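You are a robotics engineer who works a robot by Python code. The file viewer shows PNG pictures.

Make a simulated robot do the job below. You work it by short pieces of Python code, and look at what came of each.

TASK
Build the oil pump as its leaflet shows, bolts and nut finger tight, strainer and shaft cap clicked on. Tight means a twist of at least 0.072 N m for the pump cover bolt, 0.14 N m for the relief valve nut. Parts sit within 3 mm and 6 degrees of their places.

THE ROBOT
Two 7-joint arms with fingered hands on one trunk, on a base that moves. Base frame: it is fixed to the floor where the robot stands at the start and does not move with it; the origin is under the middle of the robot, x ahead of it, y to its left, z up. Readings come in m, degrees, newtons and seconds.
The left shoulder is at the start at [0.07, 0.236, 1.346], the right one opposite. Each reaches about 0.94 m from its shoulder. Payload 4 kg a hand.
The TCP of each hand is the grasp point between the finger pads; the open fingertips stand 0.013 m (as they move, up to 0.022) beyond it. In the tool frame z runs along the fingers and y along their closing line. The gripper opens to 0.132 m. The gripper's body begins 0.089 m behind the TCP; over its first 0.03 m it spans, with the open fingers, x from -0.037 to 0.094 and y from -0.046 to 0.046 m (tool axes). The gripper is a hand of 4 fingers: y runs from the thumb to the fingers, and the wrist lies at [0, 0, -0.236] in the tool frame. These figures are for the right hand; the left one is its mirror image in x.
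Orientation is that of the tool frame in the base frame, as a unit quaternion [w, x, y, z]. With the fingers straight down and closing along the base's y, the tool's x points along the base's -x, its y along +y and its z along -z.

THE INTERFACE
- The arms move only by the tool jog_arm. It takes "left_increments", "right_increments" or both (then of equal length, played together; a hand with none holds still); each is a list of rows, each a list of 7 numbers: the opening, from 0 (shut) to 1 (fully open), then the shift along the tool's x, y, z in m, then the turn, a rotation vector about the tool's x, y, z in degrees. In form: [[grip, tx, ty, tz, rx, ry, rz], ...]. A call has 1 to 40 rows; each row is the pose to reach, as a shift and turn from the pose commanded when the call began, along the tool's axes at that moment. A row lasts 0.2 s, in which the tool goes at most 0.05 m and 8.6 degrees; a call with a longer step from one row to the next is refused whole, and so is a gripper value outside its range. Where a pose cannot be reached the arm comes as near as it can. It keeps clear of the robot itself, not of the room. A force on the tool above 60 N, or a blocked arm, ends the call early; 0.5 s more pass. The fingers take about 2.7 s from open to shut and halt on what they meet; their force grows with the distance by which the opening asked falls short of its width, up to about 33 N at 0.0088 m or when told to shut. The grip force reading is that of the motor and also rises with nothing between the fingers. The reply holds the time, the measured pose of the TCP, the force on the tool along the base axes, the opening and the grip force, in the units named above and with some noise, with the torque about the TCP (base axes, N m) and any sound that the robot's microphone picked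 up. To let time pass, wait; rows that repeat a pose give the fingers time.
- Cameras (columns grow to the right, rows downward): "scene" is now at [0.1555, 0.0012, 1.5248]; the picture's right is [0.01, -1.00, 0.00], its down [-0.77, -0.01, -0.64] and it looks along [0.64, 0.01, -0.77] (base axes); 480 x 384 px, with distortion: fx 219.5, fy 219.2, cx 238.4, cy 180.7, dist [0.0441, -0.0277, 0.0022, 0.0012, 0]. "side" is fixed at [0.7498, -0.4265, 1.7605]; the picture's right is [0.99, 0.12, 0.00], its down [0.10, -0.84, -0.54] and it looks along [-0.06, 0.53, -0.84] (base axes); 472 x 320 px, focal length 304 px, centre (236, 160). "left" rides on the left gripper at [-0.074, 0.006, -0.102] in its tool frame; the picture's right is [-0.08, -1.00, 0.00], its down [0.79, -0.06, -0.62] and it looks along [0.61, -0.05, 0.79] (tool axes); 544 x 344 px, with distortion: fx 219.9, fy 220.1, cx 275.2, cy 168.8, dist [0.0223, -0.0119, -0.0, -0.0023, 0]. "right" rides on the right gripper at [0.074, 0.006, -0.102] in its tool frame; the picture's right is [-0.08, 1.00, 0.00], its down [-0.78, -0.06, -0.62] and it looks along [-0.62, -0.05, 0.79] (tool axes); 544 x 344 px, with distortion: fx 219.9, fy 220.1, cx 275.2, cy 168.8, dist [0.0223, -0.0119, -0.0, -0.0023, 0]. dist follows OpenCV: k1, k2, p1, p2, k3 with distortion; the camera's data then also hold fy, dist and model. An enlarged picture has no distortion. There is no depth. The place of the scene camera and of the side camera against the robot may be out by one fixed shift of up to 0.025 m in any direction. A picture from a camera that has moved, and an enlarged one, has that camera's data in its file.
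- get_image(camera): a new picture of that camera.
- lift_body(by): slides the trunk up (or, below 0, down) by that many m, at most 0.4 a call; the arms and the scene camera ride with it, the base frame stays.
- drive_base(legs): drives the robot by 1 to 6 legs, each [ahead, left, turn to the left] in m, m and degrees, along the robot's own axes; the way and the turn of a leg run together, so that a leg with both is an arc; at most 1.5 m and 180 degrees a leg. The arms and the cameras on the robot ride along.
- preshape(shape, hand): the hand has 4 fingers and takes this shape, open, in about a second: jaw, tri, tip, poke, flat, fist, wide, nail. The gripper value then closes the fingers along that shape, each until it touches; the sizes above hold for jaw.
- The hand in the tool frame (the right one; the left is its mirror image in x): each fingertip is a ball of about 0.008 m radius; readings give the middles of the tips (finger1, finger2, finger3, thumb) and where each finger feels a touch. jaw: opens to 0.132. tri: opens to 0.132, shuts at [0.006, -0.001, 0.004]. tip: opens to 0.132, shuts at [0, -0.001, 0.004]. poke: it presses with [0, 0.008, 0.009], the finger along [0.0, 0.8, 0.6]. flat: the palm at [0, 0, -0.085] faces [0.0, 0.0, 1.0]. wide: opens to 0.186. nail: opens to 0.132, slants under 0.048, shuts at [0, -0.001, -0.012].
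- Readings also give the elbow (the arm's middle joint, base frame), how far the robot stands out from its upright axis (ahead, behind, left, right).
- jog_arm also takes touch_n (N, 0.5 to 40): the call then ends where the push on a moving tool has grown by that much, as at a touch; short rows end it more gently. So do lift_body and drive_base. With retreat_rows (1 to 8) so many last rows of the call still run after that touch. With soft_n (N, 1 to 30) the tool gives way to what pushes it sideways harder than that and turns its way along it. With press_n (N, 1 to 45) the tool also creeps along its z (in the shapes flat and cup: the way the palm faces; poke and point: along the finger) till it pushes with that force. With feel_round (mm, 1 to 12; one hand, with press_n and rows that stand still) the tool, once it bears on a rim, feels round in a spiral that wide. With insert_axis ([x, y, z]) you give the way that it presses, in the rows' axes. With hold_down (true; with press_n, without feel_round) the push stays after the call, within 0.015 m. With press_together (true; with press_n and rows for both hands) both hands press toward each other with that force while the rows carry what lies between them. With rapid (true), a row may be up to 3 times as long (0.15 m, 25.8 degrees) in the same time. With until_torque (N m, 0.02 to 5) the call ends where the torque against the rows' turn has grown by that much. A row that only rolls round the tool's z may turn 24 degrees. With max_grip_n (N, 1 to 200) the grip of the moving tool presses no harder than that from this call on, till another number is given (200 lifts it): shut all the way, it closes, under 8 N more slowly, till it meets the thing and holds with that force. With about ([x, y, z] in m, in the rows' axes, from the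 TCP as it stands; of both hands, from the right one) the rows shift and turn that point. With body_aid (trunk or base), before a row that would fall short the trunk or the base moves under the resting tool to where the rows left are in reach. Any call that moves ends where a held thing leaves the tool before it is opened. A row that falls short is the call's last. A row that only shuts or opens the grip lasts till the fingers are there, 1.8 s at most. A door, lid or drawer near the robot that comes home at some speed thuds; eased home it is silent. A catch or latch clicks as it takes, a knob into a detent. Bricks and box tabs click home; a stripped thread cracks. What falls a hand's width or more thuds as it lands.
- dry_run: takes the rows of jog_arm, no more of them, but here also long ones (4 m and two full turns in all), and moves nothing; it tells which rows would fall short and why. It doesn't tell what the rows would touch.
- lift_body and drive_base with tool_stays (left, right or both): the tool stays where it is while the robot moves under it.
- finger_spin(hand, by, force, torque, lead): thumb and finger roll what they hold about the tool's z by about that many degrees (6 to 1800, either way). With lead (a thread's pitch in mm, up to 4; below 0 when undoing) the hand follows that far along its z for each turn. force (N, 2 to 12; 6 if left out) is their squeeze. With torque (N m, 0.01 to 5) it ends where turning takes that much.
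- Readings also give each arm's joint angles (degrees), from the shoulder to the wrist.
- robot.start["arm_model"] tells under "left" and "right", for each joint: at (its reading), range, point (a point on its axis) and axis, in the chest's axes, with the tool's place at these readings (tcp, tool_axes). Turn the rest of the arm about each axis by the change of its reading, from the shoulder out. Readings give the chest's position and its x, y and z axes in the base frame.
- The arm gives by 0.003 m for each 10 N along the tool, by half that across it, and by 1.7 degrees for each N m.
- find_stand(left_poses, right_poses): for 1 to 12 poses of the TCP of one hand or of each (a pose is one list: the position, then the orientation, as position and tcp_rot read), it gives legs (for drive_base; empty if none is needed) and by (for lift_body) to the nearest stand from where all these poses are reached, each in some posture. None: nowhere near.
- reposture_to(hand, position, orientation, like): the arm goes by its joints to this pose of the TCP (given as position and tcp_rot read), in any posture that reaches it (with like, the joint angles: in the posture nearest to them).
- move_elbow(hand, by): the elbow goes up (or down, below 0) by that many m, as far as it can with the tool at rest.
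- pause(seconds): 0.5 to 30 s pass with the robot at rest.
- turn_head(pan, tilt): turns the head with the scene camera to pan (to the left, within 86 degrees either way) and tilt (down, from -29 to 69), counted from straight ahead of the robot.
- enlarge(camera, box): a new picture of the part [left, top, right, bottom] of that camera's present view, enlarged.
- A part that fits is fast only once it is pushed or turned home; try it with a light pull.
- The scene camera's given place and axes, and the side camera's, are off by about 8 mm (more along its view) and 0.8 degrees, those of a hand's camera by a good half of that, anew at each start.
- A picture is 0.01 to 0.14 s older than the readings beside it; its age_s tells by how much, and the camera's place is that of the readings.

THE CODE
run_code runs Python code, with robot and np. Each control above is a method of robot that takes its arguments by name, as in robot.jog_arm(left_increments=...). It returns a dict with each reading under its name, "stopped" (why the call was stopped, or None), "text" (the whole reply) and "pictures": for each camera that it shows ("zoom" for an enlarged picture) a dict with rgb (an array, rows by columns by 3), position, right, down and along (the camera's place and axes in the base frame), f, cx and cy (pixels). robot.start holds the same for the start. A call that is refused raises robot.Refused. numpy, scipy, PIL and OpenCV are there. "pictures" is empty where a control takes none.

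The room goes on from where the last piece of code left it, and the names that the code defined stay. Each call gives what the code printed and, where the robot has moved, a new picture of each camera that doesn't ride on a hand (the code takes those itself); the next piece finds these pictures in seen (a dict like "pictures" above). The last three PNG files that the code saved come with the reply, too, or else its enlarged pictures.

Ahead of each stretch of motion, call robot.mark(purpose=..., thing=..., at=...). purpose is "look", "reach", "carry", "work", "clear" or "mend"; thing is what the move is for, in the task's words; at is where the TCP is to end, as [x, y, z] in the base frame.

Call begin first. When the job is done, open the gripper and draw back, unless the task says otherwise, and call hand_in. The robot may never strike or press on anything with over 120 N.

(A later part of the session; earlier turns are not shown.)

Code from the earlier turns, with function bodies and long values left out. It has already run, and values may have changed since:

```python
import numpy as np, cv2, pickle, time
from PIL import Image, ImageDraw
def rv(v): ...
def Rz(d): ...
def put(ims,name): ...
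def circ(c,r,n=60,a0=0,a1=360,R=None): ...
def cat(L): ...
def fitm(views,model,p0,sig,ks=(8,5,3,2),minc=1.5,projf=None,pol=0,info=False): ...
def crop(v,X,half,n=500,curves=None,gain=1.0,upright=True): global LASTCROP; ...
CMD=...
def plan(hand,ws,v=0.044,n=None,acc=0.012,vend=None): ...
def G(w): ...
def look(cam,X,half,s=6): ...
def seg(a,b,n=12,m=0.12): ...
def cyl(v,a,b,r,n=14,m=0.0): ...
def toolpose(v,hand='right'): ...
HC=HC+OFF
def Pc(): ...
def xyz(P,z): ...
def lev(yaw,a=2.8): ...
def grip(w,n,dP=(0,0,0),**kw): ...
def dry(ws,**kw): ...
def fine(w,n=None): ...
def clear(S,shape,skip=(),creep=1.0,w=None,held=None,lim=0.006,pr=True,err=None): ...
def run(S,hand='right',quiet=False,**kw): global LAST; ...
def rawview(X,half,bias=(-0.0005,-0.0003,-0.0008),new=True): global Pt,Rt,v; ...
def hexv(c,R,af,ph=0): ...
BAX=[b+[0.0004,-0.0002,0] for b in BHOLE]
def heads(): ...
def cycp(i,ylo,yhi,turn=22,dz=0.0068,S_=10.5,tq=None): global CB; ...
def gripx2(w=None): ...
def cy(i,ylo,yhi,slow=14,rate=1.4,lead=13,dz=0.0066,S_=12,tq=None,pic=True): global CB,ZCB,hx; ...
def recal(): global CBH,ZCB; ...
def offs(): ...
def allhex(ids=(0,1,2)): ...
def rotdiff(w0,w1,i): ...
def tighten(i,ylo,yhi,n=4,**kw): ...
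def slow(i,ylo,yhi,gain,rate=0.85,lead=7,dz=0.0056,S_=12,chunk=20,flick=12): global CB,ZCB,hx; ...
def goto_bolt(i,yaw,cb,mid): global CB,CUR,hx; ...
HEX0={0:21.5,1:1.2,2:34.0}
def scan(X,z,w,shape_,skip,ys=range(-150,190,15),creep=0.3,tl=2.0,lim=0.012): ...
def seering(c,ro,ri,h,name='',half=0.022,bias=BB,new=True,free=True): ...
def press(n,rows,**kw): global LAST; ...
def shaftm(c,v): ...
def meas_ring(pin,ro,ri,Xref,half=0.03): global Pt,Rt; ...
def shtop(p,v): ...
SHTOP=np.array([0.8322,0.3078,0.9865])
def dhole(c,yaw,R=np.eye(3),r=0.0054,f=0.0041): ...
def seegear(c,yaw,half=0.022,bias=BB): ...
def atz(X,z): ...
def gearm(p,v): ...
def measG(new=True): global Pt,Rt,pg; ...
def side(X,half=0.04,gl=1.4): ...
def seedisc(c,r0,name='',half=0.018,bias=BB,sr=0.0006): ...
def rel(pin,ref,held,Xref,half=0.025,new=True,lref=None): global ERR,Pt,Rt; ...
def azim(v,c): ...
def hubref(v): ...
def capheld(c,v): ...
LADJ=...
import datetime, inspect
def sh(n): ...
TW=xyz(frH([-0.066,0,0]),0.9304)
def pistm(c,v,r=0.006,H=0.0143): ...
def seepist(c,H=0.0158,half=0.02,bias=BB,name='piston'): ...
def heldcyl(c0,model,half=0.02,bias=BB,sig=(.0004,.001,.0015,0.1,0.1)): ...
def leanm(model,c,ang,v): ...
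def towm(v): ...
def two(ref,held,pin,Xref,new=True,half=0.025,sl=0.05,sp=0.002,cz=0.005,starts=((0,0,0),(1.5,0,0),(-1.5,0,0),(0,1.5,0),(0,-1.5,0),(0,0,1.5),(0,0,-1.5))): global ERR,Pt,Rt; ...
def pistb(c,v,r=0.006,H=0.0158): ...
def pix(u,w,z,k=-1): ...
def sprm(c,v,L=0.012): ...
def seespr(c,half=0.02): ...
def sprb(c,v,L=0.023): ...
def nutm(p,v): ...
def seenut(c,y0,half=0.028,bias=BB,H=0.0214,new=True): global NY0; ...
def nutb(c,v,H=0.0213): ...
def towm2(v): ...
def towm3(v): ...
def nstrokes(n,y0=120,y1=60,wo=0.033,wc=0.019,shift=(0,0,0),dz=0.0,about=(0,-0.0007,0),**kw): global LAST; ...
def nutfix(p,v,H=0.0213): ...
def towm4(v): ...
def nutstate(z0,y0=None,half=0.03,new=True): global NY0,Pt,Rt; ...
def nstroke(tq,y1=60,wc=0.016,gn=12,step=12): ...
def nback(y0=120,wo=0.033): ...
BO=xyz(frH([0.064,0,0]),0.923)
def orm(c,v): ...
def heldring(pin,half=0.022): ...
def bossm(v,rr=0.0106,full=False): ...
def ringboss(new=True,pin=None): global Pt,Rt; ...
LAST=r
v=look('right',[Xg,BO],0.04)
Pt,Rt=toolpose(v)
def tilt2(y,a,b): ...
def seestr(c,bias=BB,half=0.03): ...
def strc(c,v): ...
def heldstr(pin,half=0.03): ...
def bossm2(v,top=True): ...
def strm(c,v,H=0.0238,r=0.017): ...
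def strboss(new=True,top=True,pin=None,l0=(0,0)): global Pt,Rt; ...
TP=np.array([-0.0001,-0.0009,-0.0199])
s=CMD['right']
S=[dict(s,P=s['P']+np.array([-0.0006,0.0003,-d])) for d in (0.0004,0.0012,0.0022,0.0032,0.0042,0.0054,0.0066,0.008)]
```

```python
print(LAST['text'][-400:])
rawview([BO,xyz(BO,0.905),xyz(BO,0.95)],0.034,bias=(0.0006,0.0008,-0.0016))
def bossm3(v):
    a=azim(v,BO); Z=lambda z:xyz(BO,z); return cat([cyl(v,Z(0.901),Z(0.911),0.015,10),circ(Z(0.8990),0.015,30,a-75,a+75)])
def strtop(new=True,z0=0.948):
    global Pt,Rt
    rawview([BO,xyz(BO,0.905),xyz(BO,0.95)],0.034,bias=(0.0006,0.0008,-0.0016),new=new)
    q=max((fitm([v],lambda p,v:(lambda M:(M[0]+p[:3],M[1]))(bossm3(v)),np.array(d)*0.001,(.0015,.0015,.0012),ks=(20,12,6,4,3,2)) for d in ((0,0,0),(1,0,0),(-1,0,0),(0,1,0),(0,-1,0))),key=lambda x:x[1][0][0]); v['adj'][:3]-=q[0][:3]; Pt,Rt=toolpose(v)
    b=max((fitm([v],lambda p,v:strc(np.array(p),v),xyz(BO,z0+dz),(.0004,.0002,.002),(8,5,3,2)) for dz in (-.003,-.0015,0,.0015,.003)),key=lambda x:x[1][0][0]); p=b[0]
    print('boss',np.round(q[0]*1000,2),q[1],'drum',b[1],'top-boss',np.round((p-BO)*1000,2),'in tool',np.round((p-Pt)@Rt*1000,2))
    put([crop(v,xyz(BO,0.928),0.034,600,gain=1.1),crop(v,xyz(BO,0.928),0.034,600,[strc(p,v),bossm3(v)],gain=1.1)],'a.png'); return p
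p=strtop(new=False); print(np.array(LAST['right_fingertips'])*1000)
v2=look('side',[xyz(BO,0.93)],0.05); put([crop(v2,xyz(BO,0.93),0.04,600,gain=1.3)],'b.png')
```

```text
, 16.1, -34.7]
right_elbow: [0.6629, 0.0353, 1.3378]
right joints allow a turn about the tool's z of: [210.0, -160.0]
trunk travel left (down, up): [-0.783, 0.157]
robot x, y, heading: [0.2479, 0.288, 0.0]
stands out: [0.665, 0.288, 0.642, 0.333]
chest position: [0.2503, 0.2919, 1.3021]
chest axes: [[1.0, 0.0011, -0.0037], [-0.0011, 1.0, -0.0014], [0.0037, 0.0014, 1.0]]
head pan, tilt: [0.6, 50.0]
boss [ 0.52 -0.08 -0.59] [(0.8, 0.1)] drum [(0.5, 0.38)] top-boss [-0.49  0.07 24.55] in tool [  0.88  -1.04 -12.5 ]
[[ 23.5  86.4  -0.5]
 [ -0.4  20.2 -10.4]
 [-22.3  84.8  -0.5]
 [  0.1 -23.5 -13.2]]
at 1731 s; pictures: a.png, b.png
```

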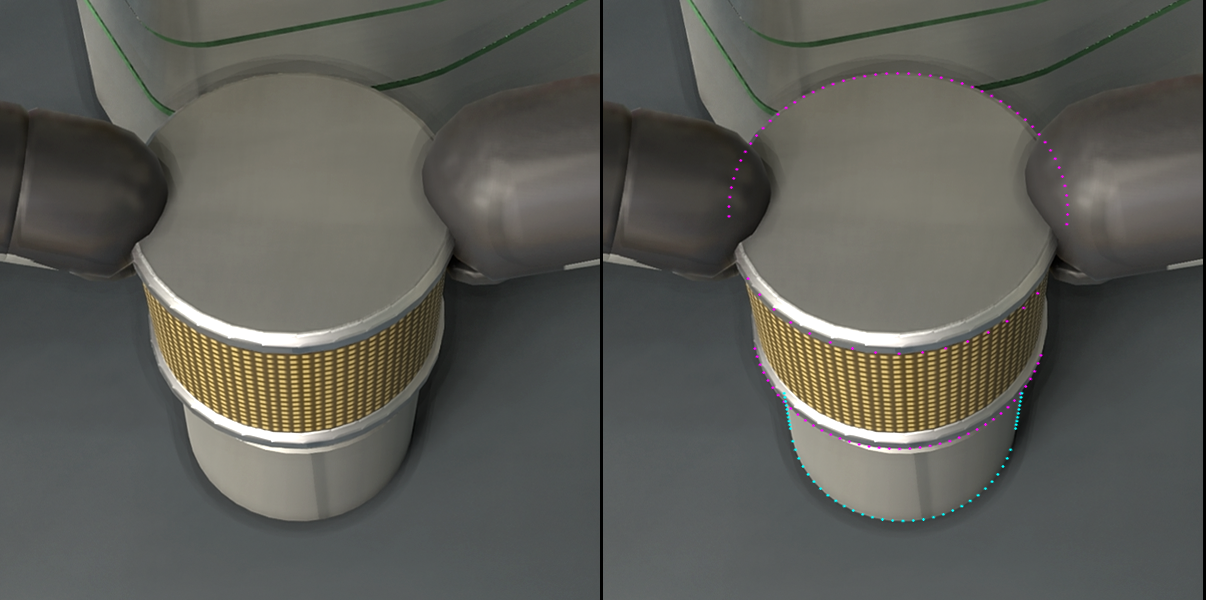

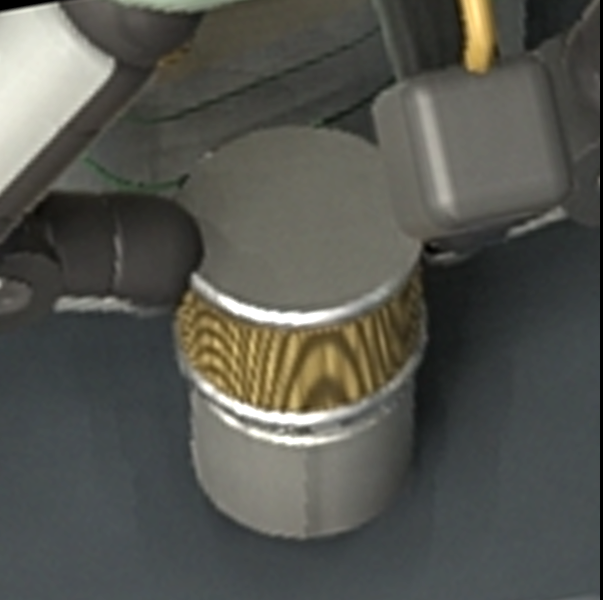

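```python
robot.mark(purpose='work',thing='strainer',at=[0.835,0.243,0.945])
s=CMD['right']; tl=lev(100,1.2)
S=[dict(s,g=G(0.040)),dict(s,g=G(0.040),P=s['P']+[0,0,0.006]),dict(s,g=G(0.040),P=s['P']+[0.0003,-0.0004,0.014],tilt=tl),dict(s,g=G(0.030),P=s['P']+[0.0005,-0.0006,0.0165],tilt=tl),dict(s,g=0.0,P=s['P']+[0.0005,-0.0006,0.0165],tilt=tl)]
r=run(S,max_grip_n=4)
p0=strtop()
s=CMD['right']; e=(p0-Pt)@Rt
if e[2]>-0.001:
    S=[dict(s,P=s['P']+[0,0,-d]) for d in np.arange(1,16)*0.001]
    r=run(S,touch_n=12); print([l for l in r['text'].split('\n') if 'heard' in l])
```

```text
t1735.8 right pos [0.8331 0.2427 0.9523] d [-0.3  1.8 -0.3] yaw 99.9 tilt [-0.4  1.1] F [0.1, 0.0, -0.3] T [0.02, -0.03, 0.02] w 0.0001 gf 4.4 q [ 100    9 -114   75  -71   16  -34]  
   | right joints allow a turn about the tool's z of: [210.0, -160.0]
boss [-0.08  0.93  0.37] [(0.74, 0.11)] drum [(0.42, 0.32)] top-boss [-0.33  0.05 24.33] in tool [-0.65 -1.06  2.98]
t1739.4 right pos [0.8333 0.2421 0.9449] d [-0.1  1.2 -0. ] yaw 100.0 tilt [-0.2  0.9] F [1.0, -0.5, 2.3] T [0.03, 0.01, 0.01] w 0.0001 gf 4.3 q [  99    9 -114   75  -71   15  -34] STOP: stopped in row 15 (right hand): the force on the tool changed by as much as was asked; the commanded pose now lies on the row's line, as far along as the tool got
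   | right_touch: [-, [0.0001, -0.001, -0.0046], -, [0.0002, -0.0038, -0.0056]]
   | right joints allow a turn about the tool's z of: [210.0, -160.0]
   | heard: snap
   | stopped in row 15 (right hand): the force on the tool changed by as much as was asked; the commanded pose now lies on the row's line, as far along as the tool got
['heard: snap']
at 1739 s; pictures: scene, side, a.png
```

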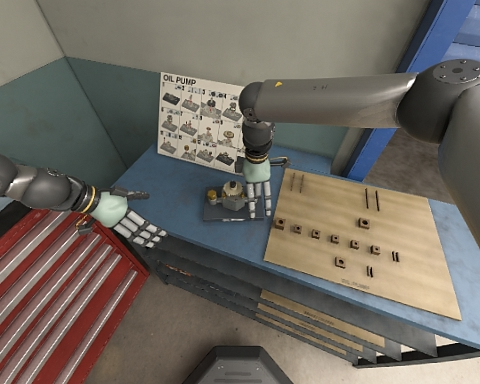

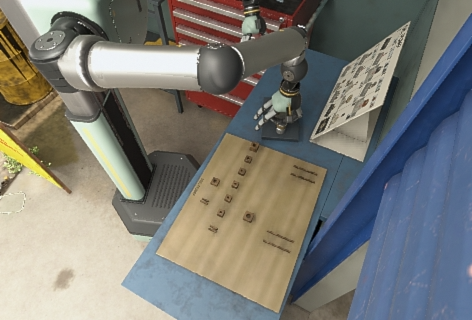

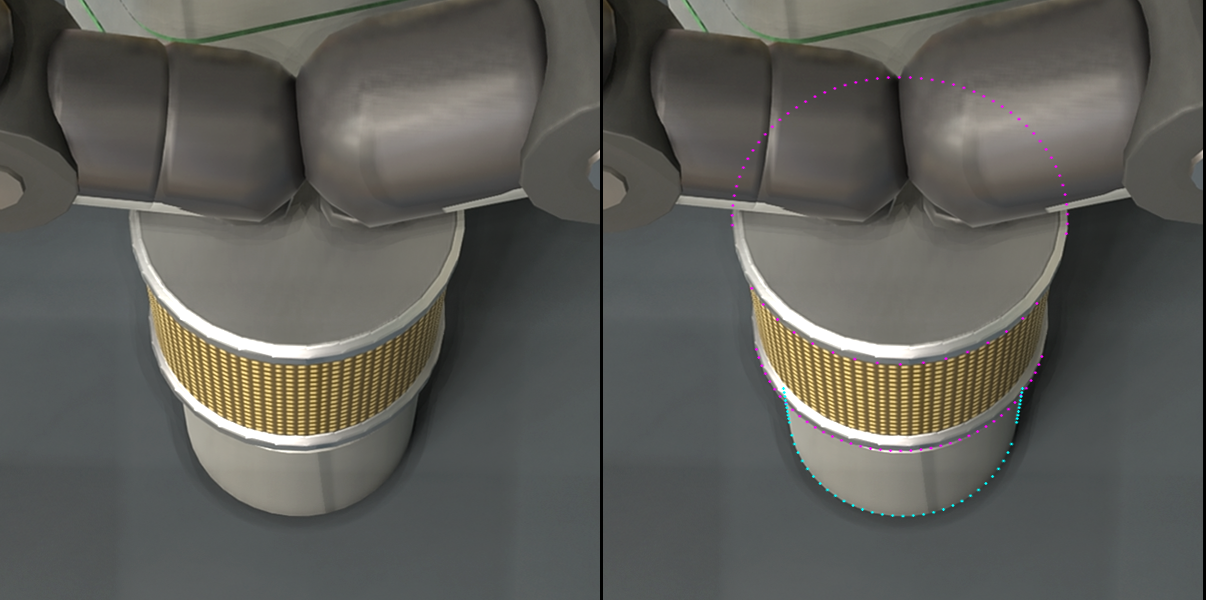

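```python
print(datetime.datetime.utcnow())
p1=strtop(z0=0.947); a=np.array(Image.open('a.png'))[:,:600]
print(BAX,HEX0)
def hexside(w,i,y0):
    def mh(p,v):
        c=BAX[i]+[p[0],p[1],p[3]]; Vt=hexv(c+[0,0,0.0096],Rz(p[2]),0.0100); az=azim(v,c); L=[]
        for k in range(6):
            if np.cos(np.radians(60*k+30+y0-az))>-0.15: L.append(seg(Vt[k]-[0,0,0.007],Vt[k]-[0,0,0.0006],8,.05))
            if np.cos(np.radians(60*k+60+y0-az))>0.2: L.append(seg(Vt[k],Vt[k+1],7,.12))
        return cat(L)
    b=max((fitm([w],mh,[dx,dy,y0,0],(.001,.001,6,.001),(12,8,5,3,2)) for dx,dy in ((0,0),(.001,0),(-.001,0),(0,.001),(0,-.001))),key=lambda x:x[1][0][0])
    print(w['cam'],i,'normals %.1f (left at %.1f)'%(b[0][2],y0),np.round(b[0][[0,1,3]]*1000,1),b[1]); return crop(w,BAX[i]+[0,0,0.005],0.012,400,[mh(b[0],w)],gain=1.3)
adj=v['adj'].copy(); wr=look('right',[BAX[i]+[0,0,0.005] for i in range(3)],0.015); wr['adj']=adj
wl=look('left',[BAX[i]+[0,0,0.005] for i in range(3)],0.015); wl['adj']=LADJ+np.array([-.0006,0.0002,-.0004,0,0,0])
put([hexside(wr,i,HEX0[i]) for i in range(3)],'b.png'); put([hexside(wl,i,HEX0[i]) for i in range(3)],'c.png')
```

```text
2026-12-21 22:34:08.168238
boss [-0.07  0.53  0.15] [(0.84, 0.11)] drum [(0.41, 0.35)] top-boss [ 0.02  0.03 23.25] in tool [-0.81 -1.14 -3.12]
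[array([0.8648, 0.3088, 0.9468]), array([0.8148, 0.3339, 0.9468]), array([0.8181, 0.279 , 0.9468])] {0: 21.5, 1: 1.2, 2: 34.0}
right 0 normals 16.1 (left at 21.5) [ 0.4  0.1 -0.2] [(0.6, 0.32)]
right 1 normals -0.0 (left at 1.2) [-0.5  0.9  0. ] [(0.16, 0.12)]
Traceback (most recent call last):
  File "code606", line 15, in <module>
    put([hexside(wr,i,HEX0[i]) for i in range(3)],'b.png'); put([hexside(wl,i,HEX0[i]) for i in range(3)],'c.png')
         ~~~~~~~^^^^^^^^^^^^^^
  File "code606", line 11, in hexside
    b=max((fitm([w],mh,[dx,dy,y0,0],(.001,.001,6,.001),(12,8,5,3,2)) for dx,dy in ((0,0),(.001,0),(-.001,0),(0,.001),(0,-.001))),key=lambda x:x[1][0][0])
  File "code606", line 11, in <genexpr>
    b=max((fitm([w],mh,[dx,dy,y0,0],(.001,.001,6,.001),(12,8,5,3,2)) for dx,dy in ((0,0),(.001,0),(-.001,0),(0,.001),(0,-.001))),key=lambda x:x[1][0][0])
           ~~~~^^^^^^^^^^^^^^^^^^^^^^^^^^^^^^^^^^^^^^^^^^^^^^^^^^^^^
ValueError: operands could not be broadcast together with shapes (45,2) (53,2)
at 1739 s; pictures: a.png
```

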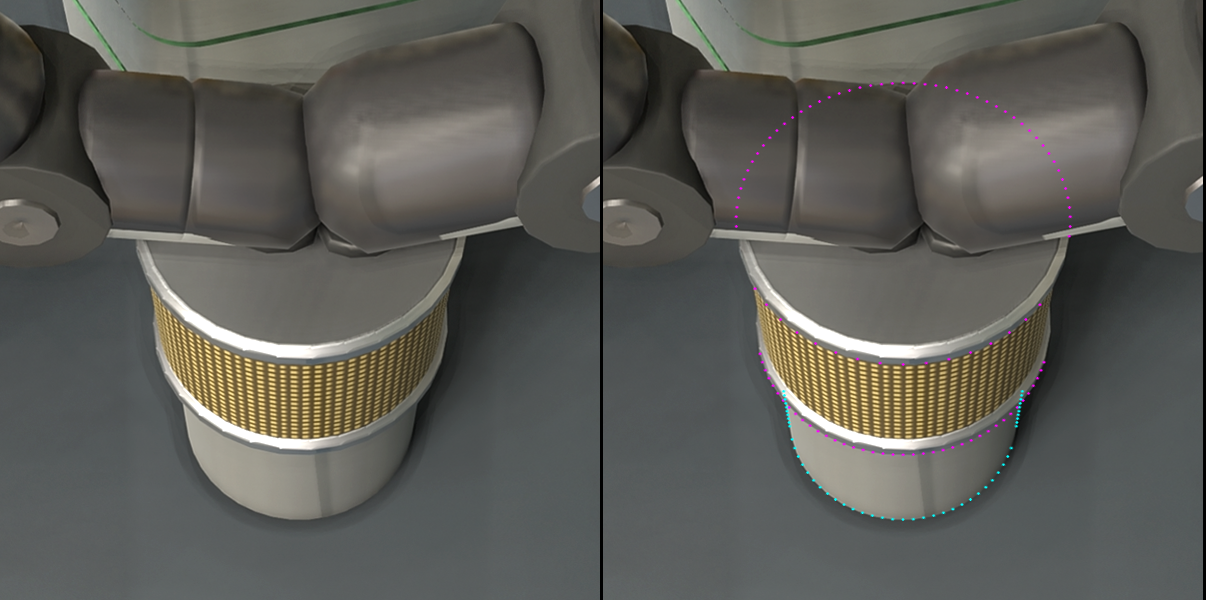

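```python
robot.mark(purpose='work',thing='strainer',at=[0.835,0.243,0.93])
s=CMD['right']; P=s['P']; dx=np.array([0.0002,0.0005,0])
S=[dict(s,P=P+[0,0,0.0045]),dict(s,P=P+dx+[0,0,0.0045],g=G(0.042))]+[dict(s,P=P+dx+[0,0,-d],g=G(0.042)) for d in (0.0,0.008,0.0135,0.015)]
o=clear(S,'nail',skip=('gask2','midplate','boss'),creep=1.0,lim=0.012)
r=run(S); p1=strtop(z0=0.9465); e=(p1-Pt)@Rt
if abs(e[0])<0.0025 and abs(e[1]+0.0008)<0.003 and e[2]<-0.014:
    r=grip(0.024,5)
    s=CMD['right']; r=run([dict(s,P=s['P']+[0,0,d]) for d in np.arange(1,9)*0.0006],touch_n=3)
    p2=strtop(z0=0.9465)
```

```text
clearance: all over 12 mm | rows 6
t1741.6 right pos [0.8324 0.2398 0.928 ] d [-1.2 -1.6 -1.9] yaw 100.0 tilt [-0.3  0.9] F [-0.4, -0.3, -1.1] T [-0.05, 0.01, 0.0] w 0.04 gf 0.0 q [  97    9 -115   74  -70   14  -34]  
   | right joints allow a turn about the tool's z of: [210.0, -160.0]
boss [-0.91 -0.51 -0.97] [(0.86, 0.13)] drum [(0.75, 0.32)] top-boss [ 0.    0.03 23.35] in tool [ -2.02  -1.15 -19.01]
t1743.1 right pos [0.8323 0.2399 0.9282] d [-1.3 -1.5 -1.7] yaw 100.0 tilt [-0.2  0.9] F [-0.5, -0.8, -0.3] T [0.0, 0.02, 0.03] w 0.0278 gf 4.9 q [  97    9 -114   74  -70   14  -34]  
   | left_mean force: [0.03, 0.19, 0.02]
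   | right_mean force: [0.12, -0.1, 0.0]
   | right_touch: [-, [-0.0002, 0.0147, -0.0109], -, [0.0005, -0.0169, -0.0132]]
   | right joints allow a turn about the tool's z of: [210.0, -160.0]
[[ 22.9  90.   -1.9]
 [ -0.2  20.8 -11.6]
 [-23.6  90.1  -2.9]
 [ -0.6 -24.8 -13.7]]
t1744.3 right pos [0.8339 0.2413 0.9306] d [ 0.3 -0.1  0. ] yaw 100.0 tilt [-0.2  1. ] F [1.0, -2.0, -0.4] T [0.03, 0.03, -0.01] w 0.0267 gf 4.7 q [  97    9 -114   74  -70   14  -34] STOP: stopped in row 4 (right hand): the force on the tool changed by as much as was asked; the commanded pose now lies on the row's line, as far along as the tool got
   | right_touch: [-, [0.0005, 0.0149, -0.0108], -, [-0.0002, -0.0166, -0.014]]
   | right joints allow a turn about the tool's z of: [210.0, -160.0]
   | stopped in row 4 (right hand): the force on the tool changed by as much as was asked; the commanded pose now lies on the row's line, as far along as the tool got
boss [0.95 0.42 0.79] [(0.82, 0.12)] drum [(0.72, 0.32)] top-boss [ 0.    0.08 23.37] in tool [ -1.43  -1.41 -18.19]
at 1744 s; pictures: scene, side, a.png
```

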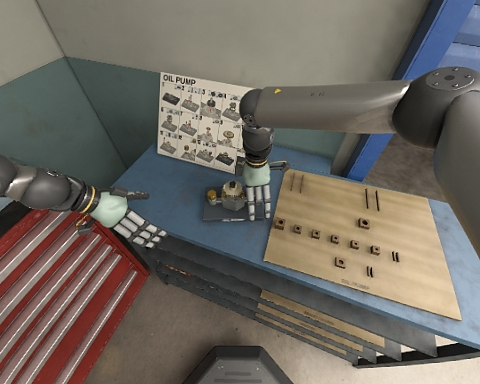

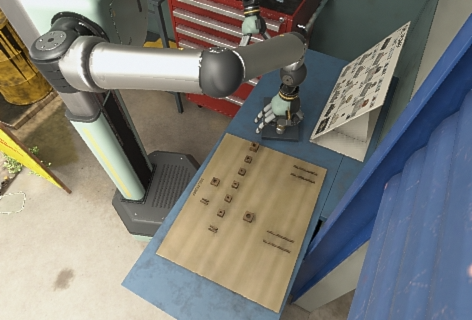

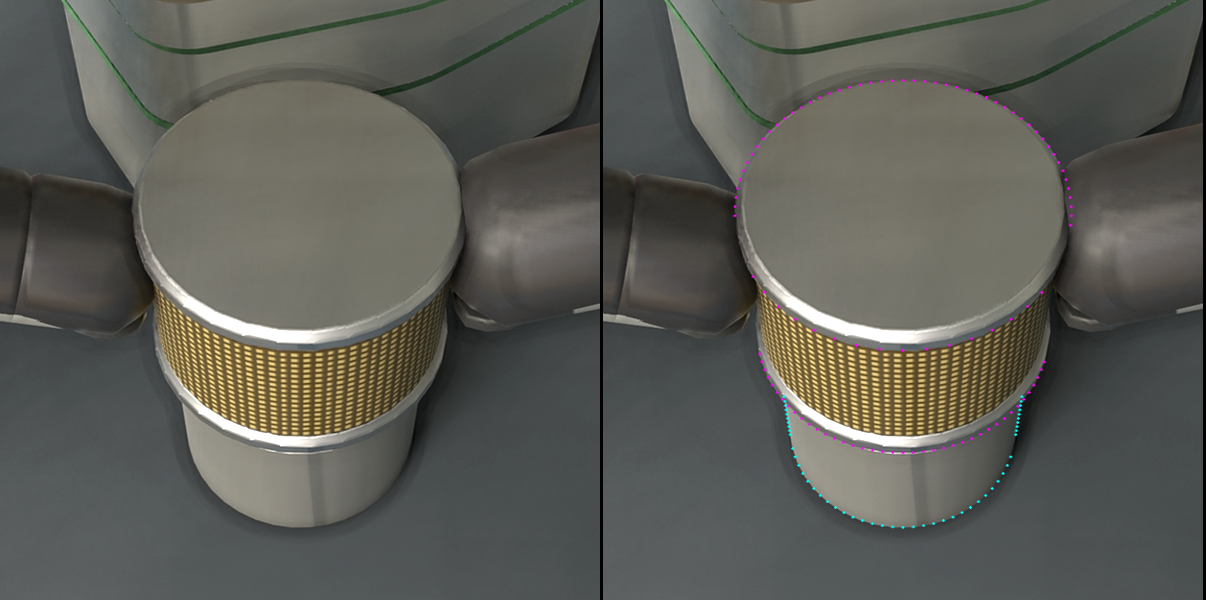

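```python
robot.mark(purpose='clear',thing='strainer',at=[0.825,0.235,1.01])
s=CMD['right']; r=run([dict(s,g=G(0.044))],quiet=True)
ws=[dict(P=Pc()+[0,0,0.035],b=0.015,g=G(0.046)),dict(P=[0.825,0.235,1.01],g=G(0.09))]
S=plan('right',ws); o=clear(S,'nail',skip=('gask2','midplate','boss'),creep=1.0,lim=0.012); r=run(S)
Cn=xyz(HC,0.945); rawview([Cn,TW,BO],0.06,bias=(0.0006,0.0008,-0.0016)); wr=v
wl=look('left',[Cn,TW,xyz(SHTOP,0.98)],0.05); wl['adj']=LADJ+np.array([-.0006,0.0002,-.0004,0,0,0]); ws_=look('side',[Cn],0.1); wc=look('scene',[Cn],0.1)
put([crop(wr,Cn,0.085,700,gain=1.1),crop(wl,Cn,0.075,700,gain=1.5)],'a.png'); put([crop(ws_,Cn,0.1,600,gain=1.2),crop(wc,Cn,0.1,600,gain=1.2)],'b.png')
def hexside(w,i,y0):
    az=azim(w,BAX[i])
    def mh(p,v):
        c=BAX[i]+[p[0],p[1],p[3]]; Vt=hexv(c+[0,0,0.0096],Rz(p[2]),0.0100); L=[]
        for k in range(6):
            if np.cos(np.radians(60*k+30+y0-az))>-0.15: L.append(seg(Vt[k]-[0,0,0.007],Vt[k]-[0,0,0.0006],8,.05))
            if np.cos(np.radians(60*k+60+y0-az))>0.2: L.append(seg(Vt[k],Vt[k+1],7,.12))
        return cat(L)
    b=max((fitm([w],mh,[dx,dy,y0,0],(.001,.001,6,.001),(12,8,5,3,2)) for dx,dy in ((0,0),(.001,0),(-.001,0),(0,.001),(0,-.001))),key=lambda x:x[1][0][0])
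    print(w['cam'],i,'normals %.1f (left at %.1f)'%(b[0][2],y0),np.round(b[0][[0,1,3]]*1000,1),b[1]); return crop(w,BAX[i]+[0,0,0.005],0.012,300,[mh(b[0],w)],gain=1.3)
put([hexside(wr,i,HEX0[i]) for i in (0,2)]+[hexside(wl,i,HEX0[i]) for i in (0,1)],'c.png')
```

```text
clearance: all over 12 mm | rows 6
t1747.9 right pos [0.8246 0.2361 1.0087] d [-0.4  1.1 -1.3] yaw 100.0 tilt [-0.2  0.8] F [-0.4, 0.0, 0.9] T [-0.01, -0.01, 0.01] w 0.0864 gf 0.0 q [ 108   11 -116   81  -71   22  -30]  
   | right joints allow a turn about the tool's z of: [200.0, -160.0]
right 0 normals 23.5 (left at 21.5) [-0.  -0.2  0. ] [(0.55, 0.35)]
right 2 normals 36.2 (left at 34.0) [-0.5 -0.   0.8] [(0.85, 0.17)]
left 0 normals 21.2 (left at 21.5) [-1.1  0.3 -0.4] [(0.79, 0.2)]
left 1 normals -1.9 (left at 1.2) [ 0.8 -0.4 -0.6] [(0.64, 0.19)]
at 1748 s; pictures: scene, side, a.png, b.png, c.png
```

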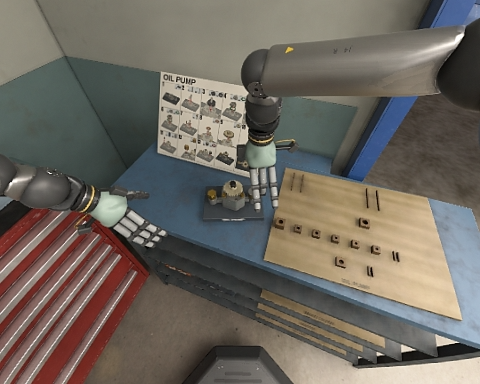

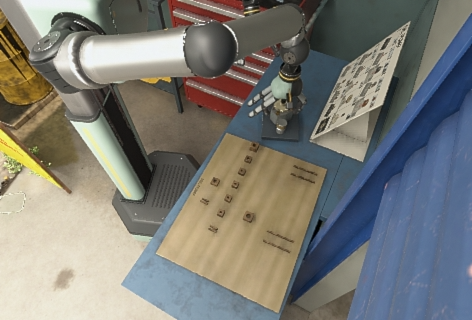

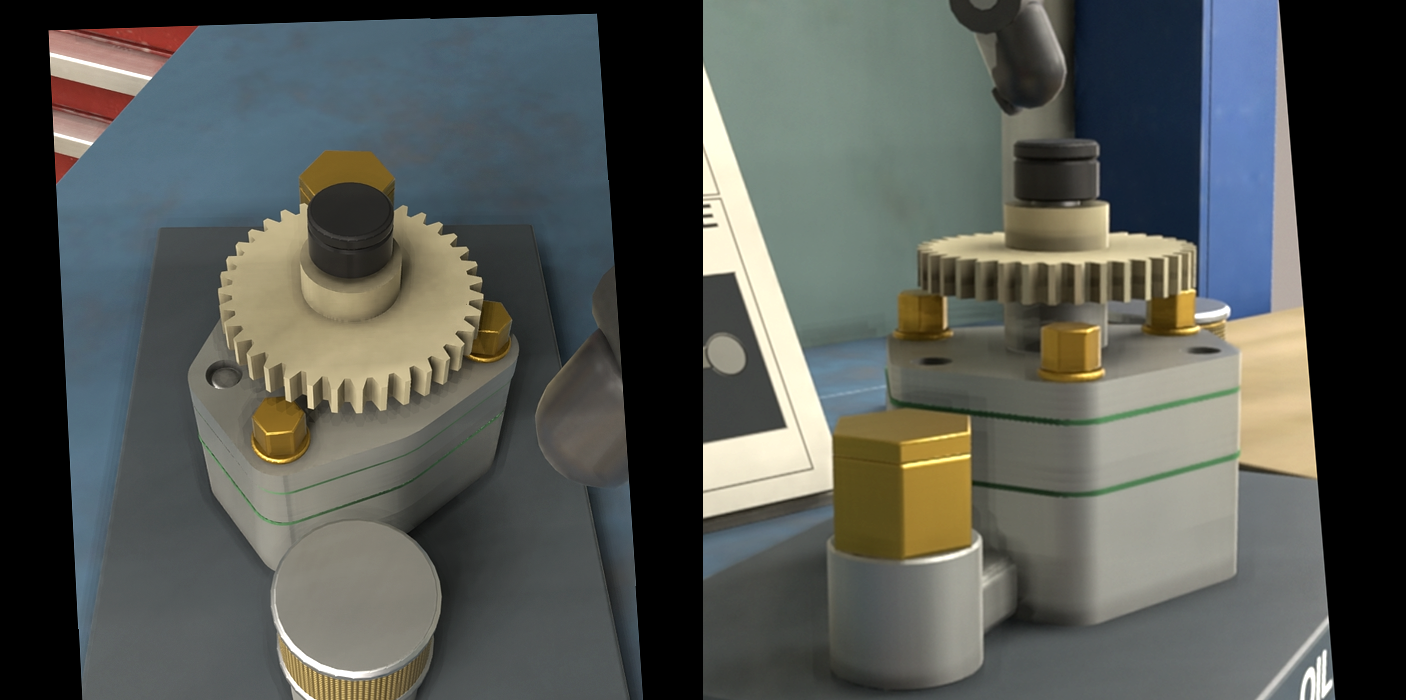

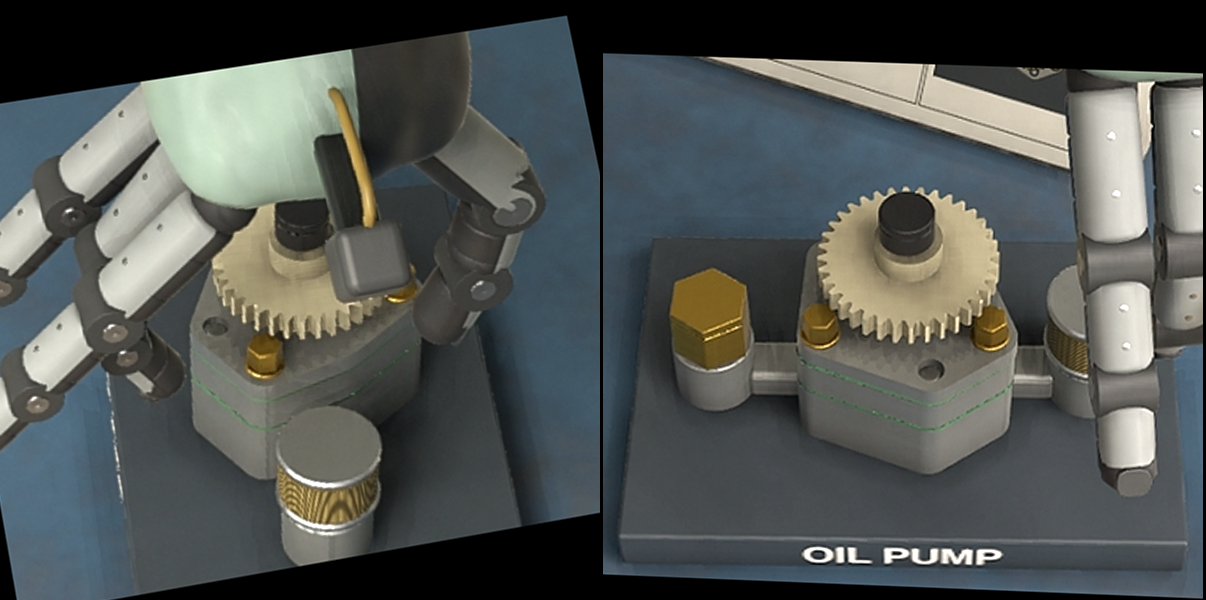

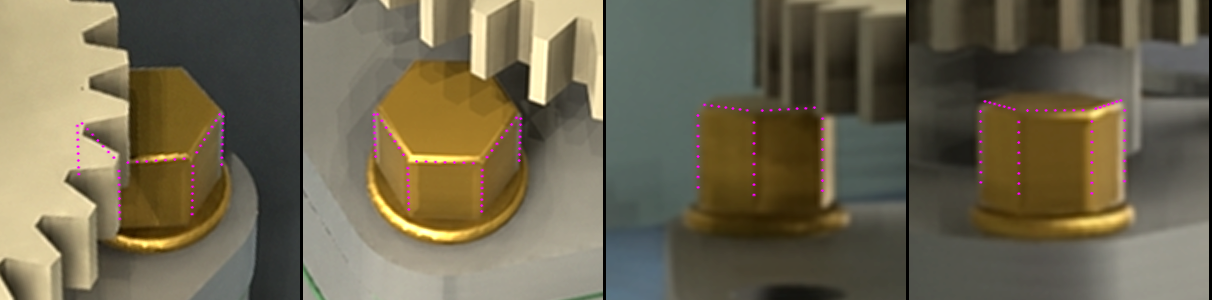

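```python
robot.mark(purpose='clear',thing='oil pump',at=[0.72,0.08,1.10])
S=dry([dict(P=[0.72,0.08,1.10],g=1.0)]); o=clear(S,'nail',skip=('gask2','midplate','boss'),creep=1.0,lim=0.012); r=run(S)
z=robot.enlarge(camera='scene',box=[155,68,280,185])['pictures']['zoom']['rgb']; Image.fromarray(z).resize((z.shape[1]*3//2,z.shape[0]*3//2),Image.LANCZOS).save('b.png')
wc=look('scene',[Cn],0.11); ws_=look('side',[Cn],0.11); put([crop(wc,Cn,0.1,650,gain=1.2),crop(ws_,Cn,0.1,650,gain=1.2)],'a.png')
print(r['right_grip_width'], r['left_grip_width'], r['left_position'], r['left_ft_force'])
```

```text
9 every row is in reach
clearance: all over 12 mm | rows 9
t1750.2 right pos [0.7197 0.0795 1.0965] d [-0.3 -0.5 -3.5] yaw 100.0 tilt [-0.2  0.9] F [-0.5, -0.5, -0.8] T [0.01, -0.02, -0.01] w 0.1318 gf 0.0 q [ 129   39 -121  116  -73   24  -28]  
   | right joints allow a turn about the tool's z of: [200.0, -150.0]
0.1318 0.1317 [0.7275, 0.5251, 0.9762] [0.8, -0.1, 0.4]
at 1750 s; pictures: scene, side, b.png, a.png
```

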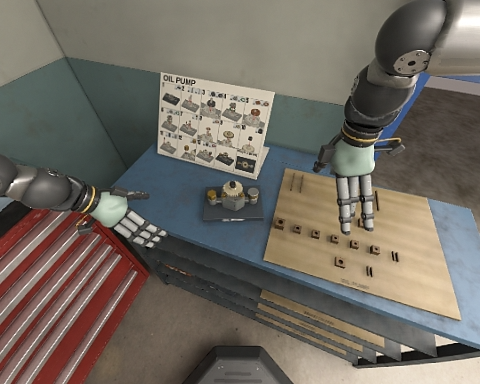

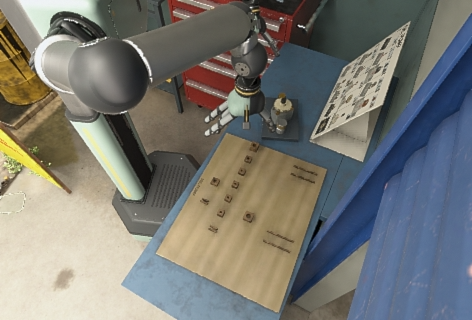

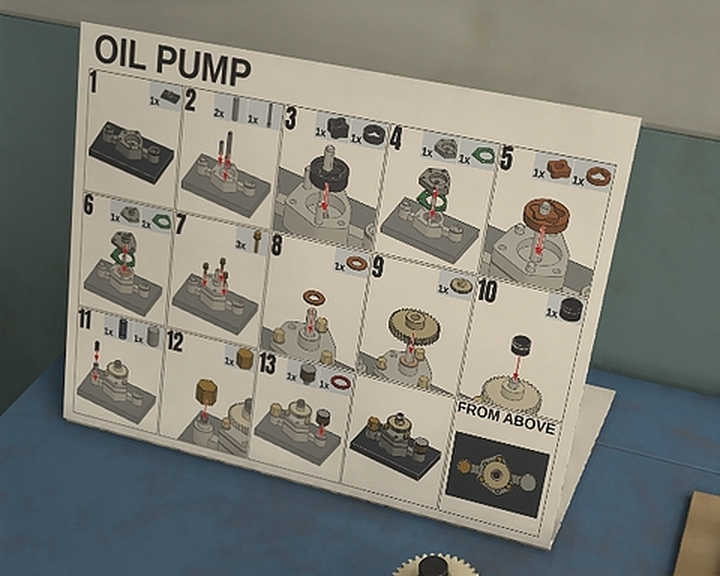

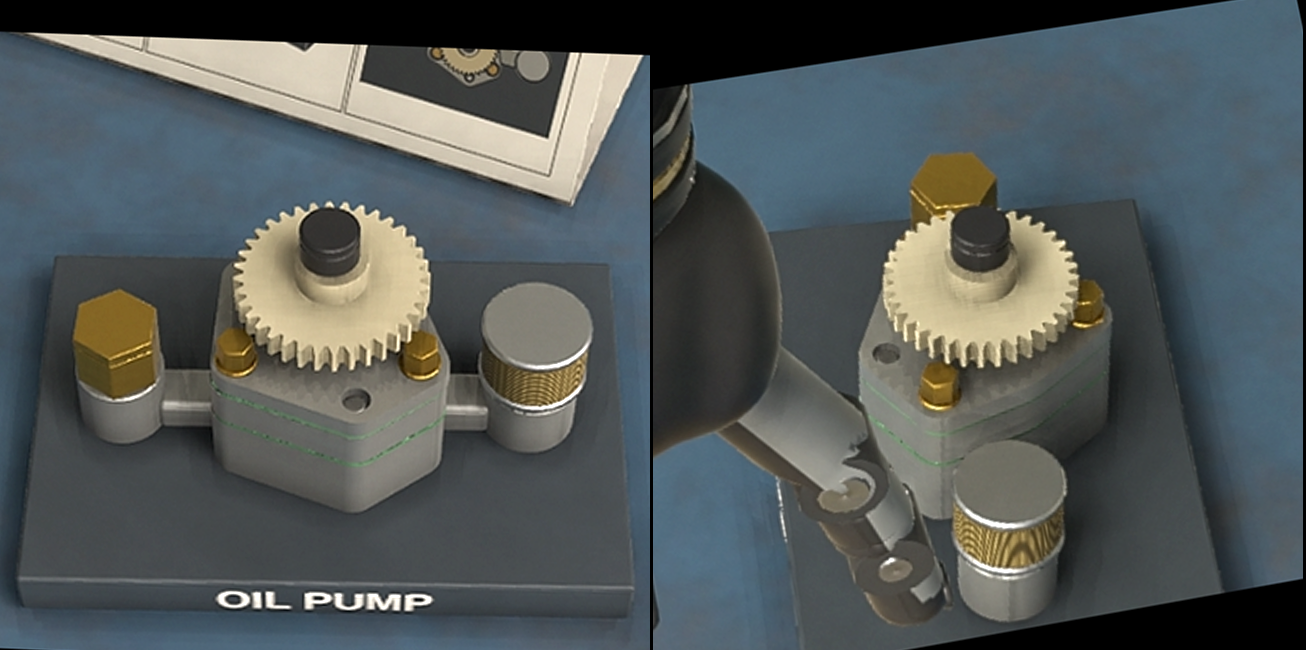

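Request:
hand_in()

```text
Handed in.
```

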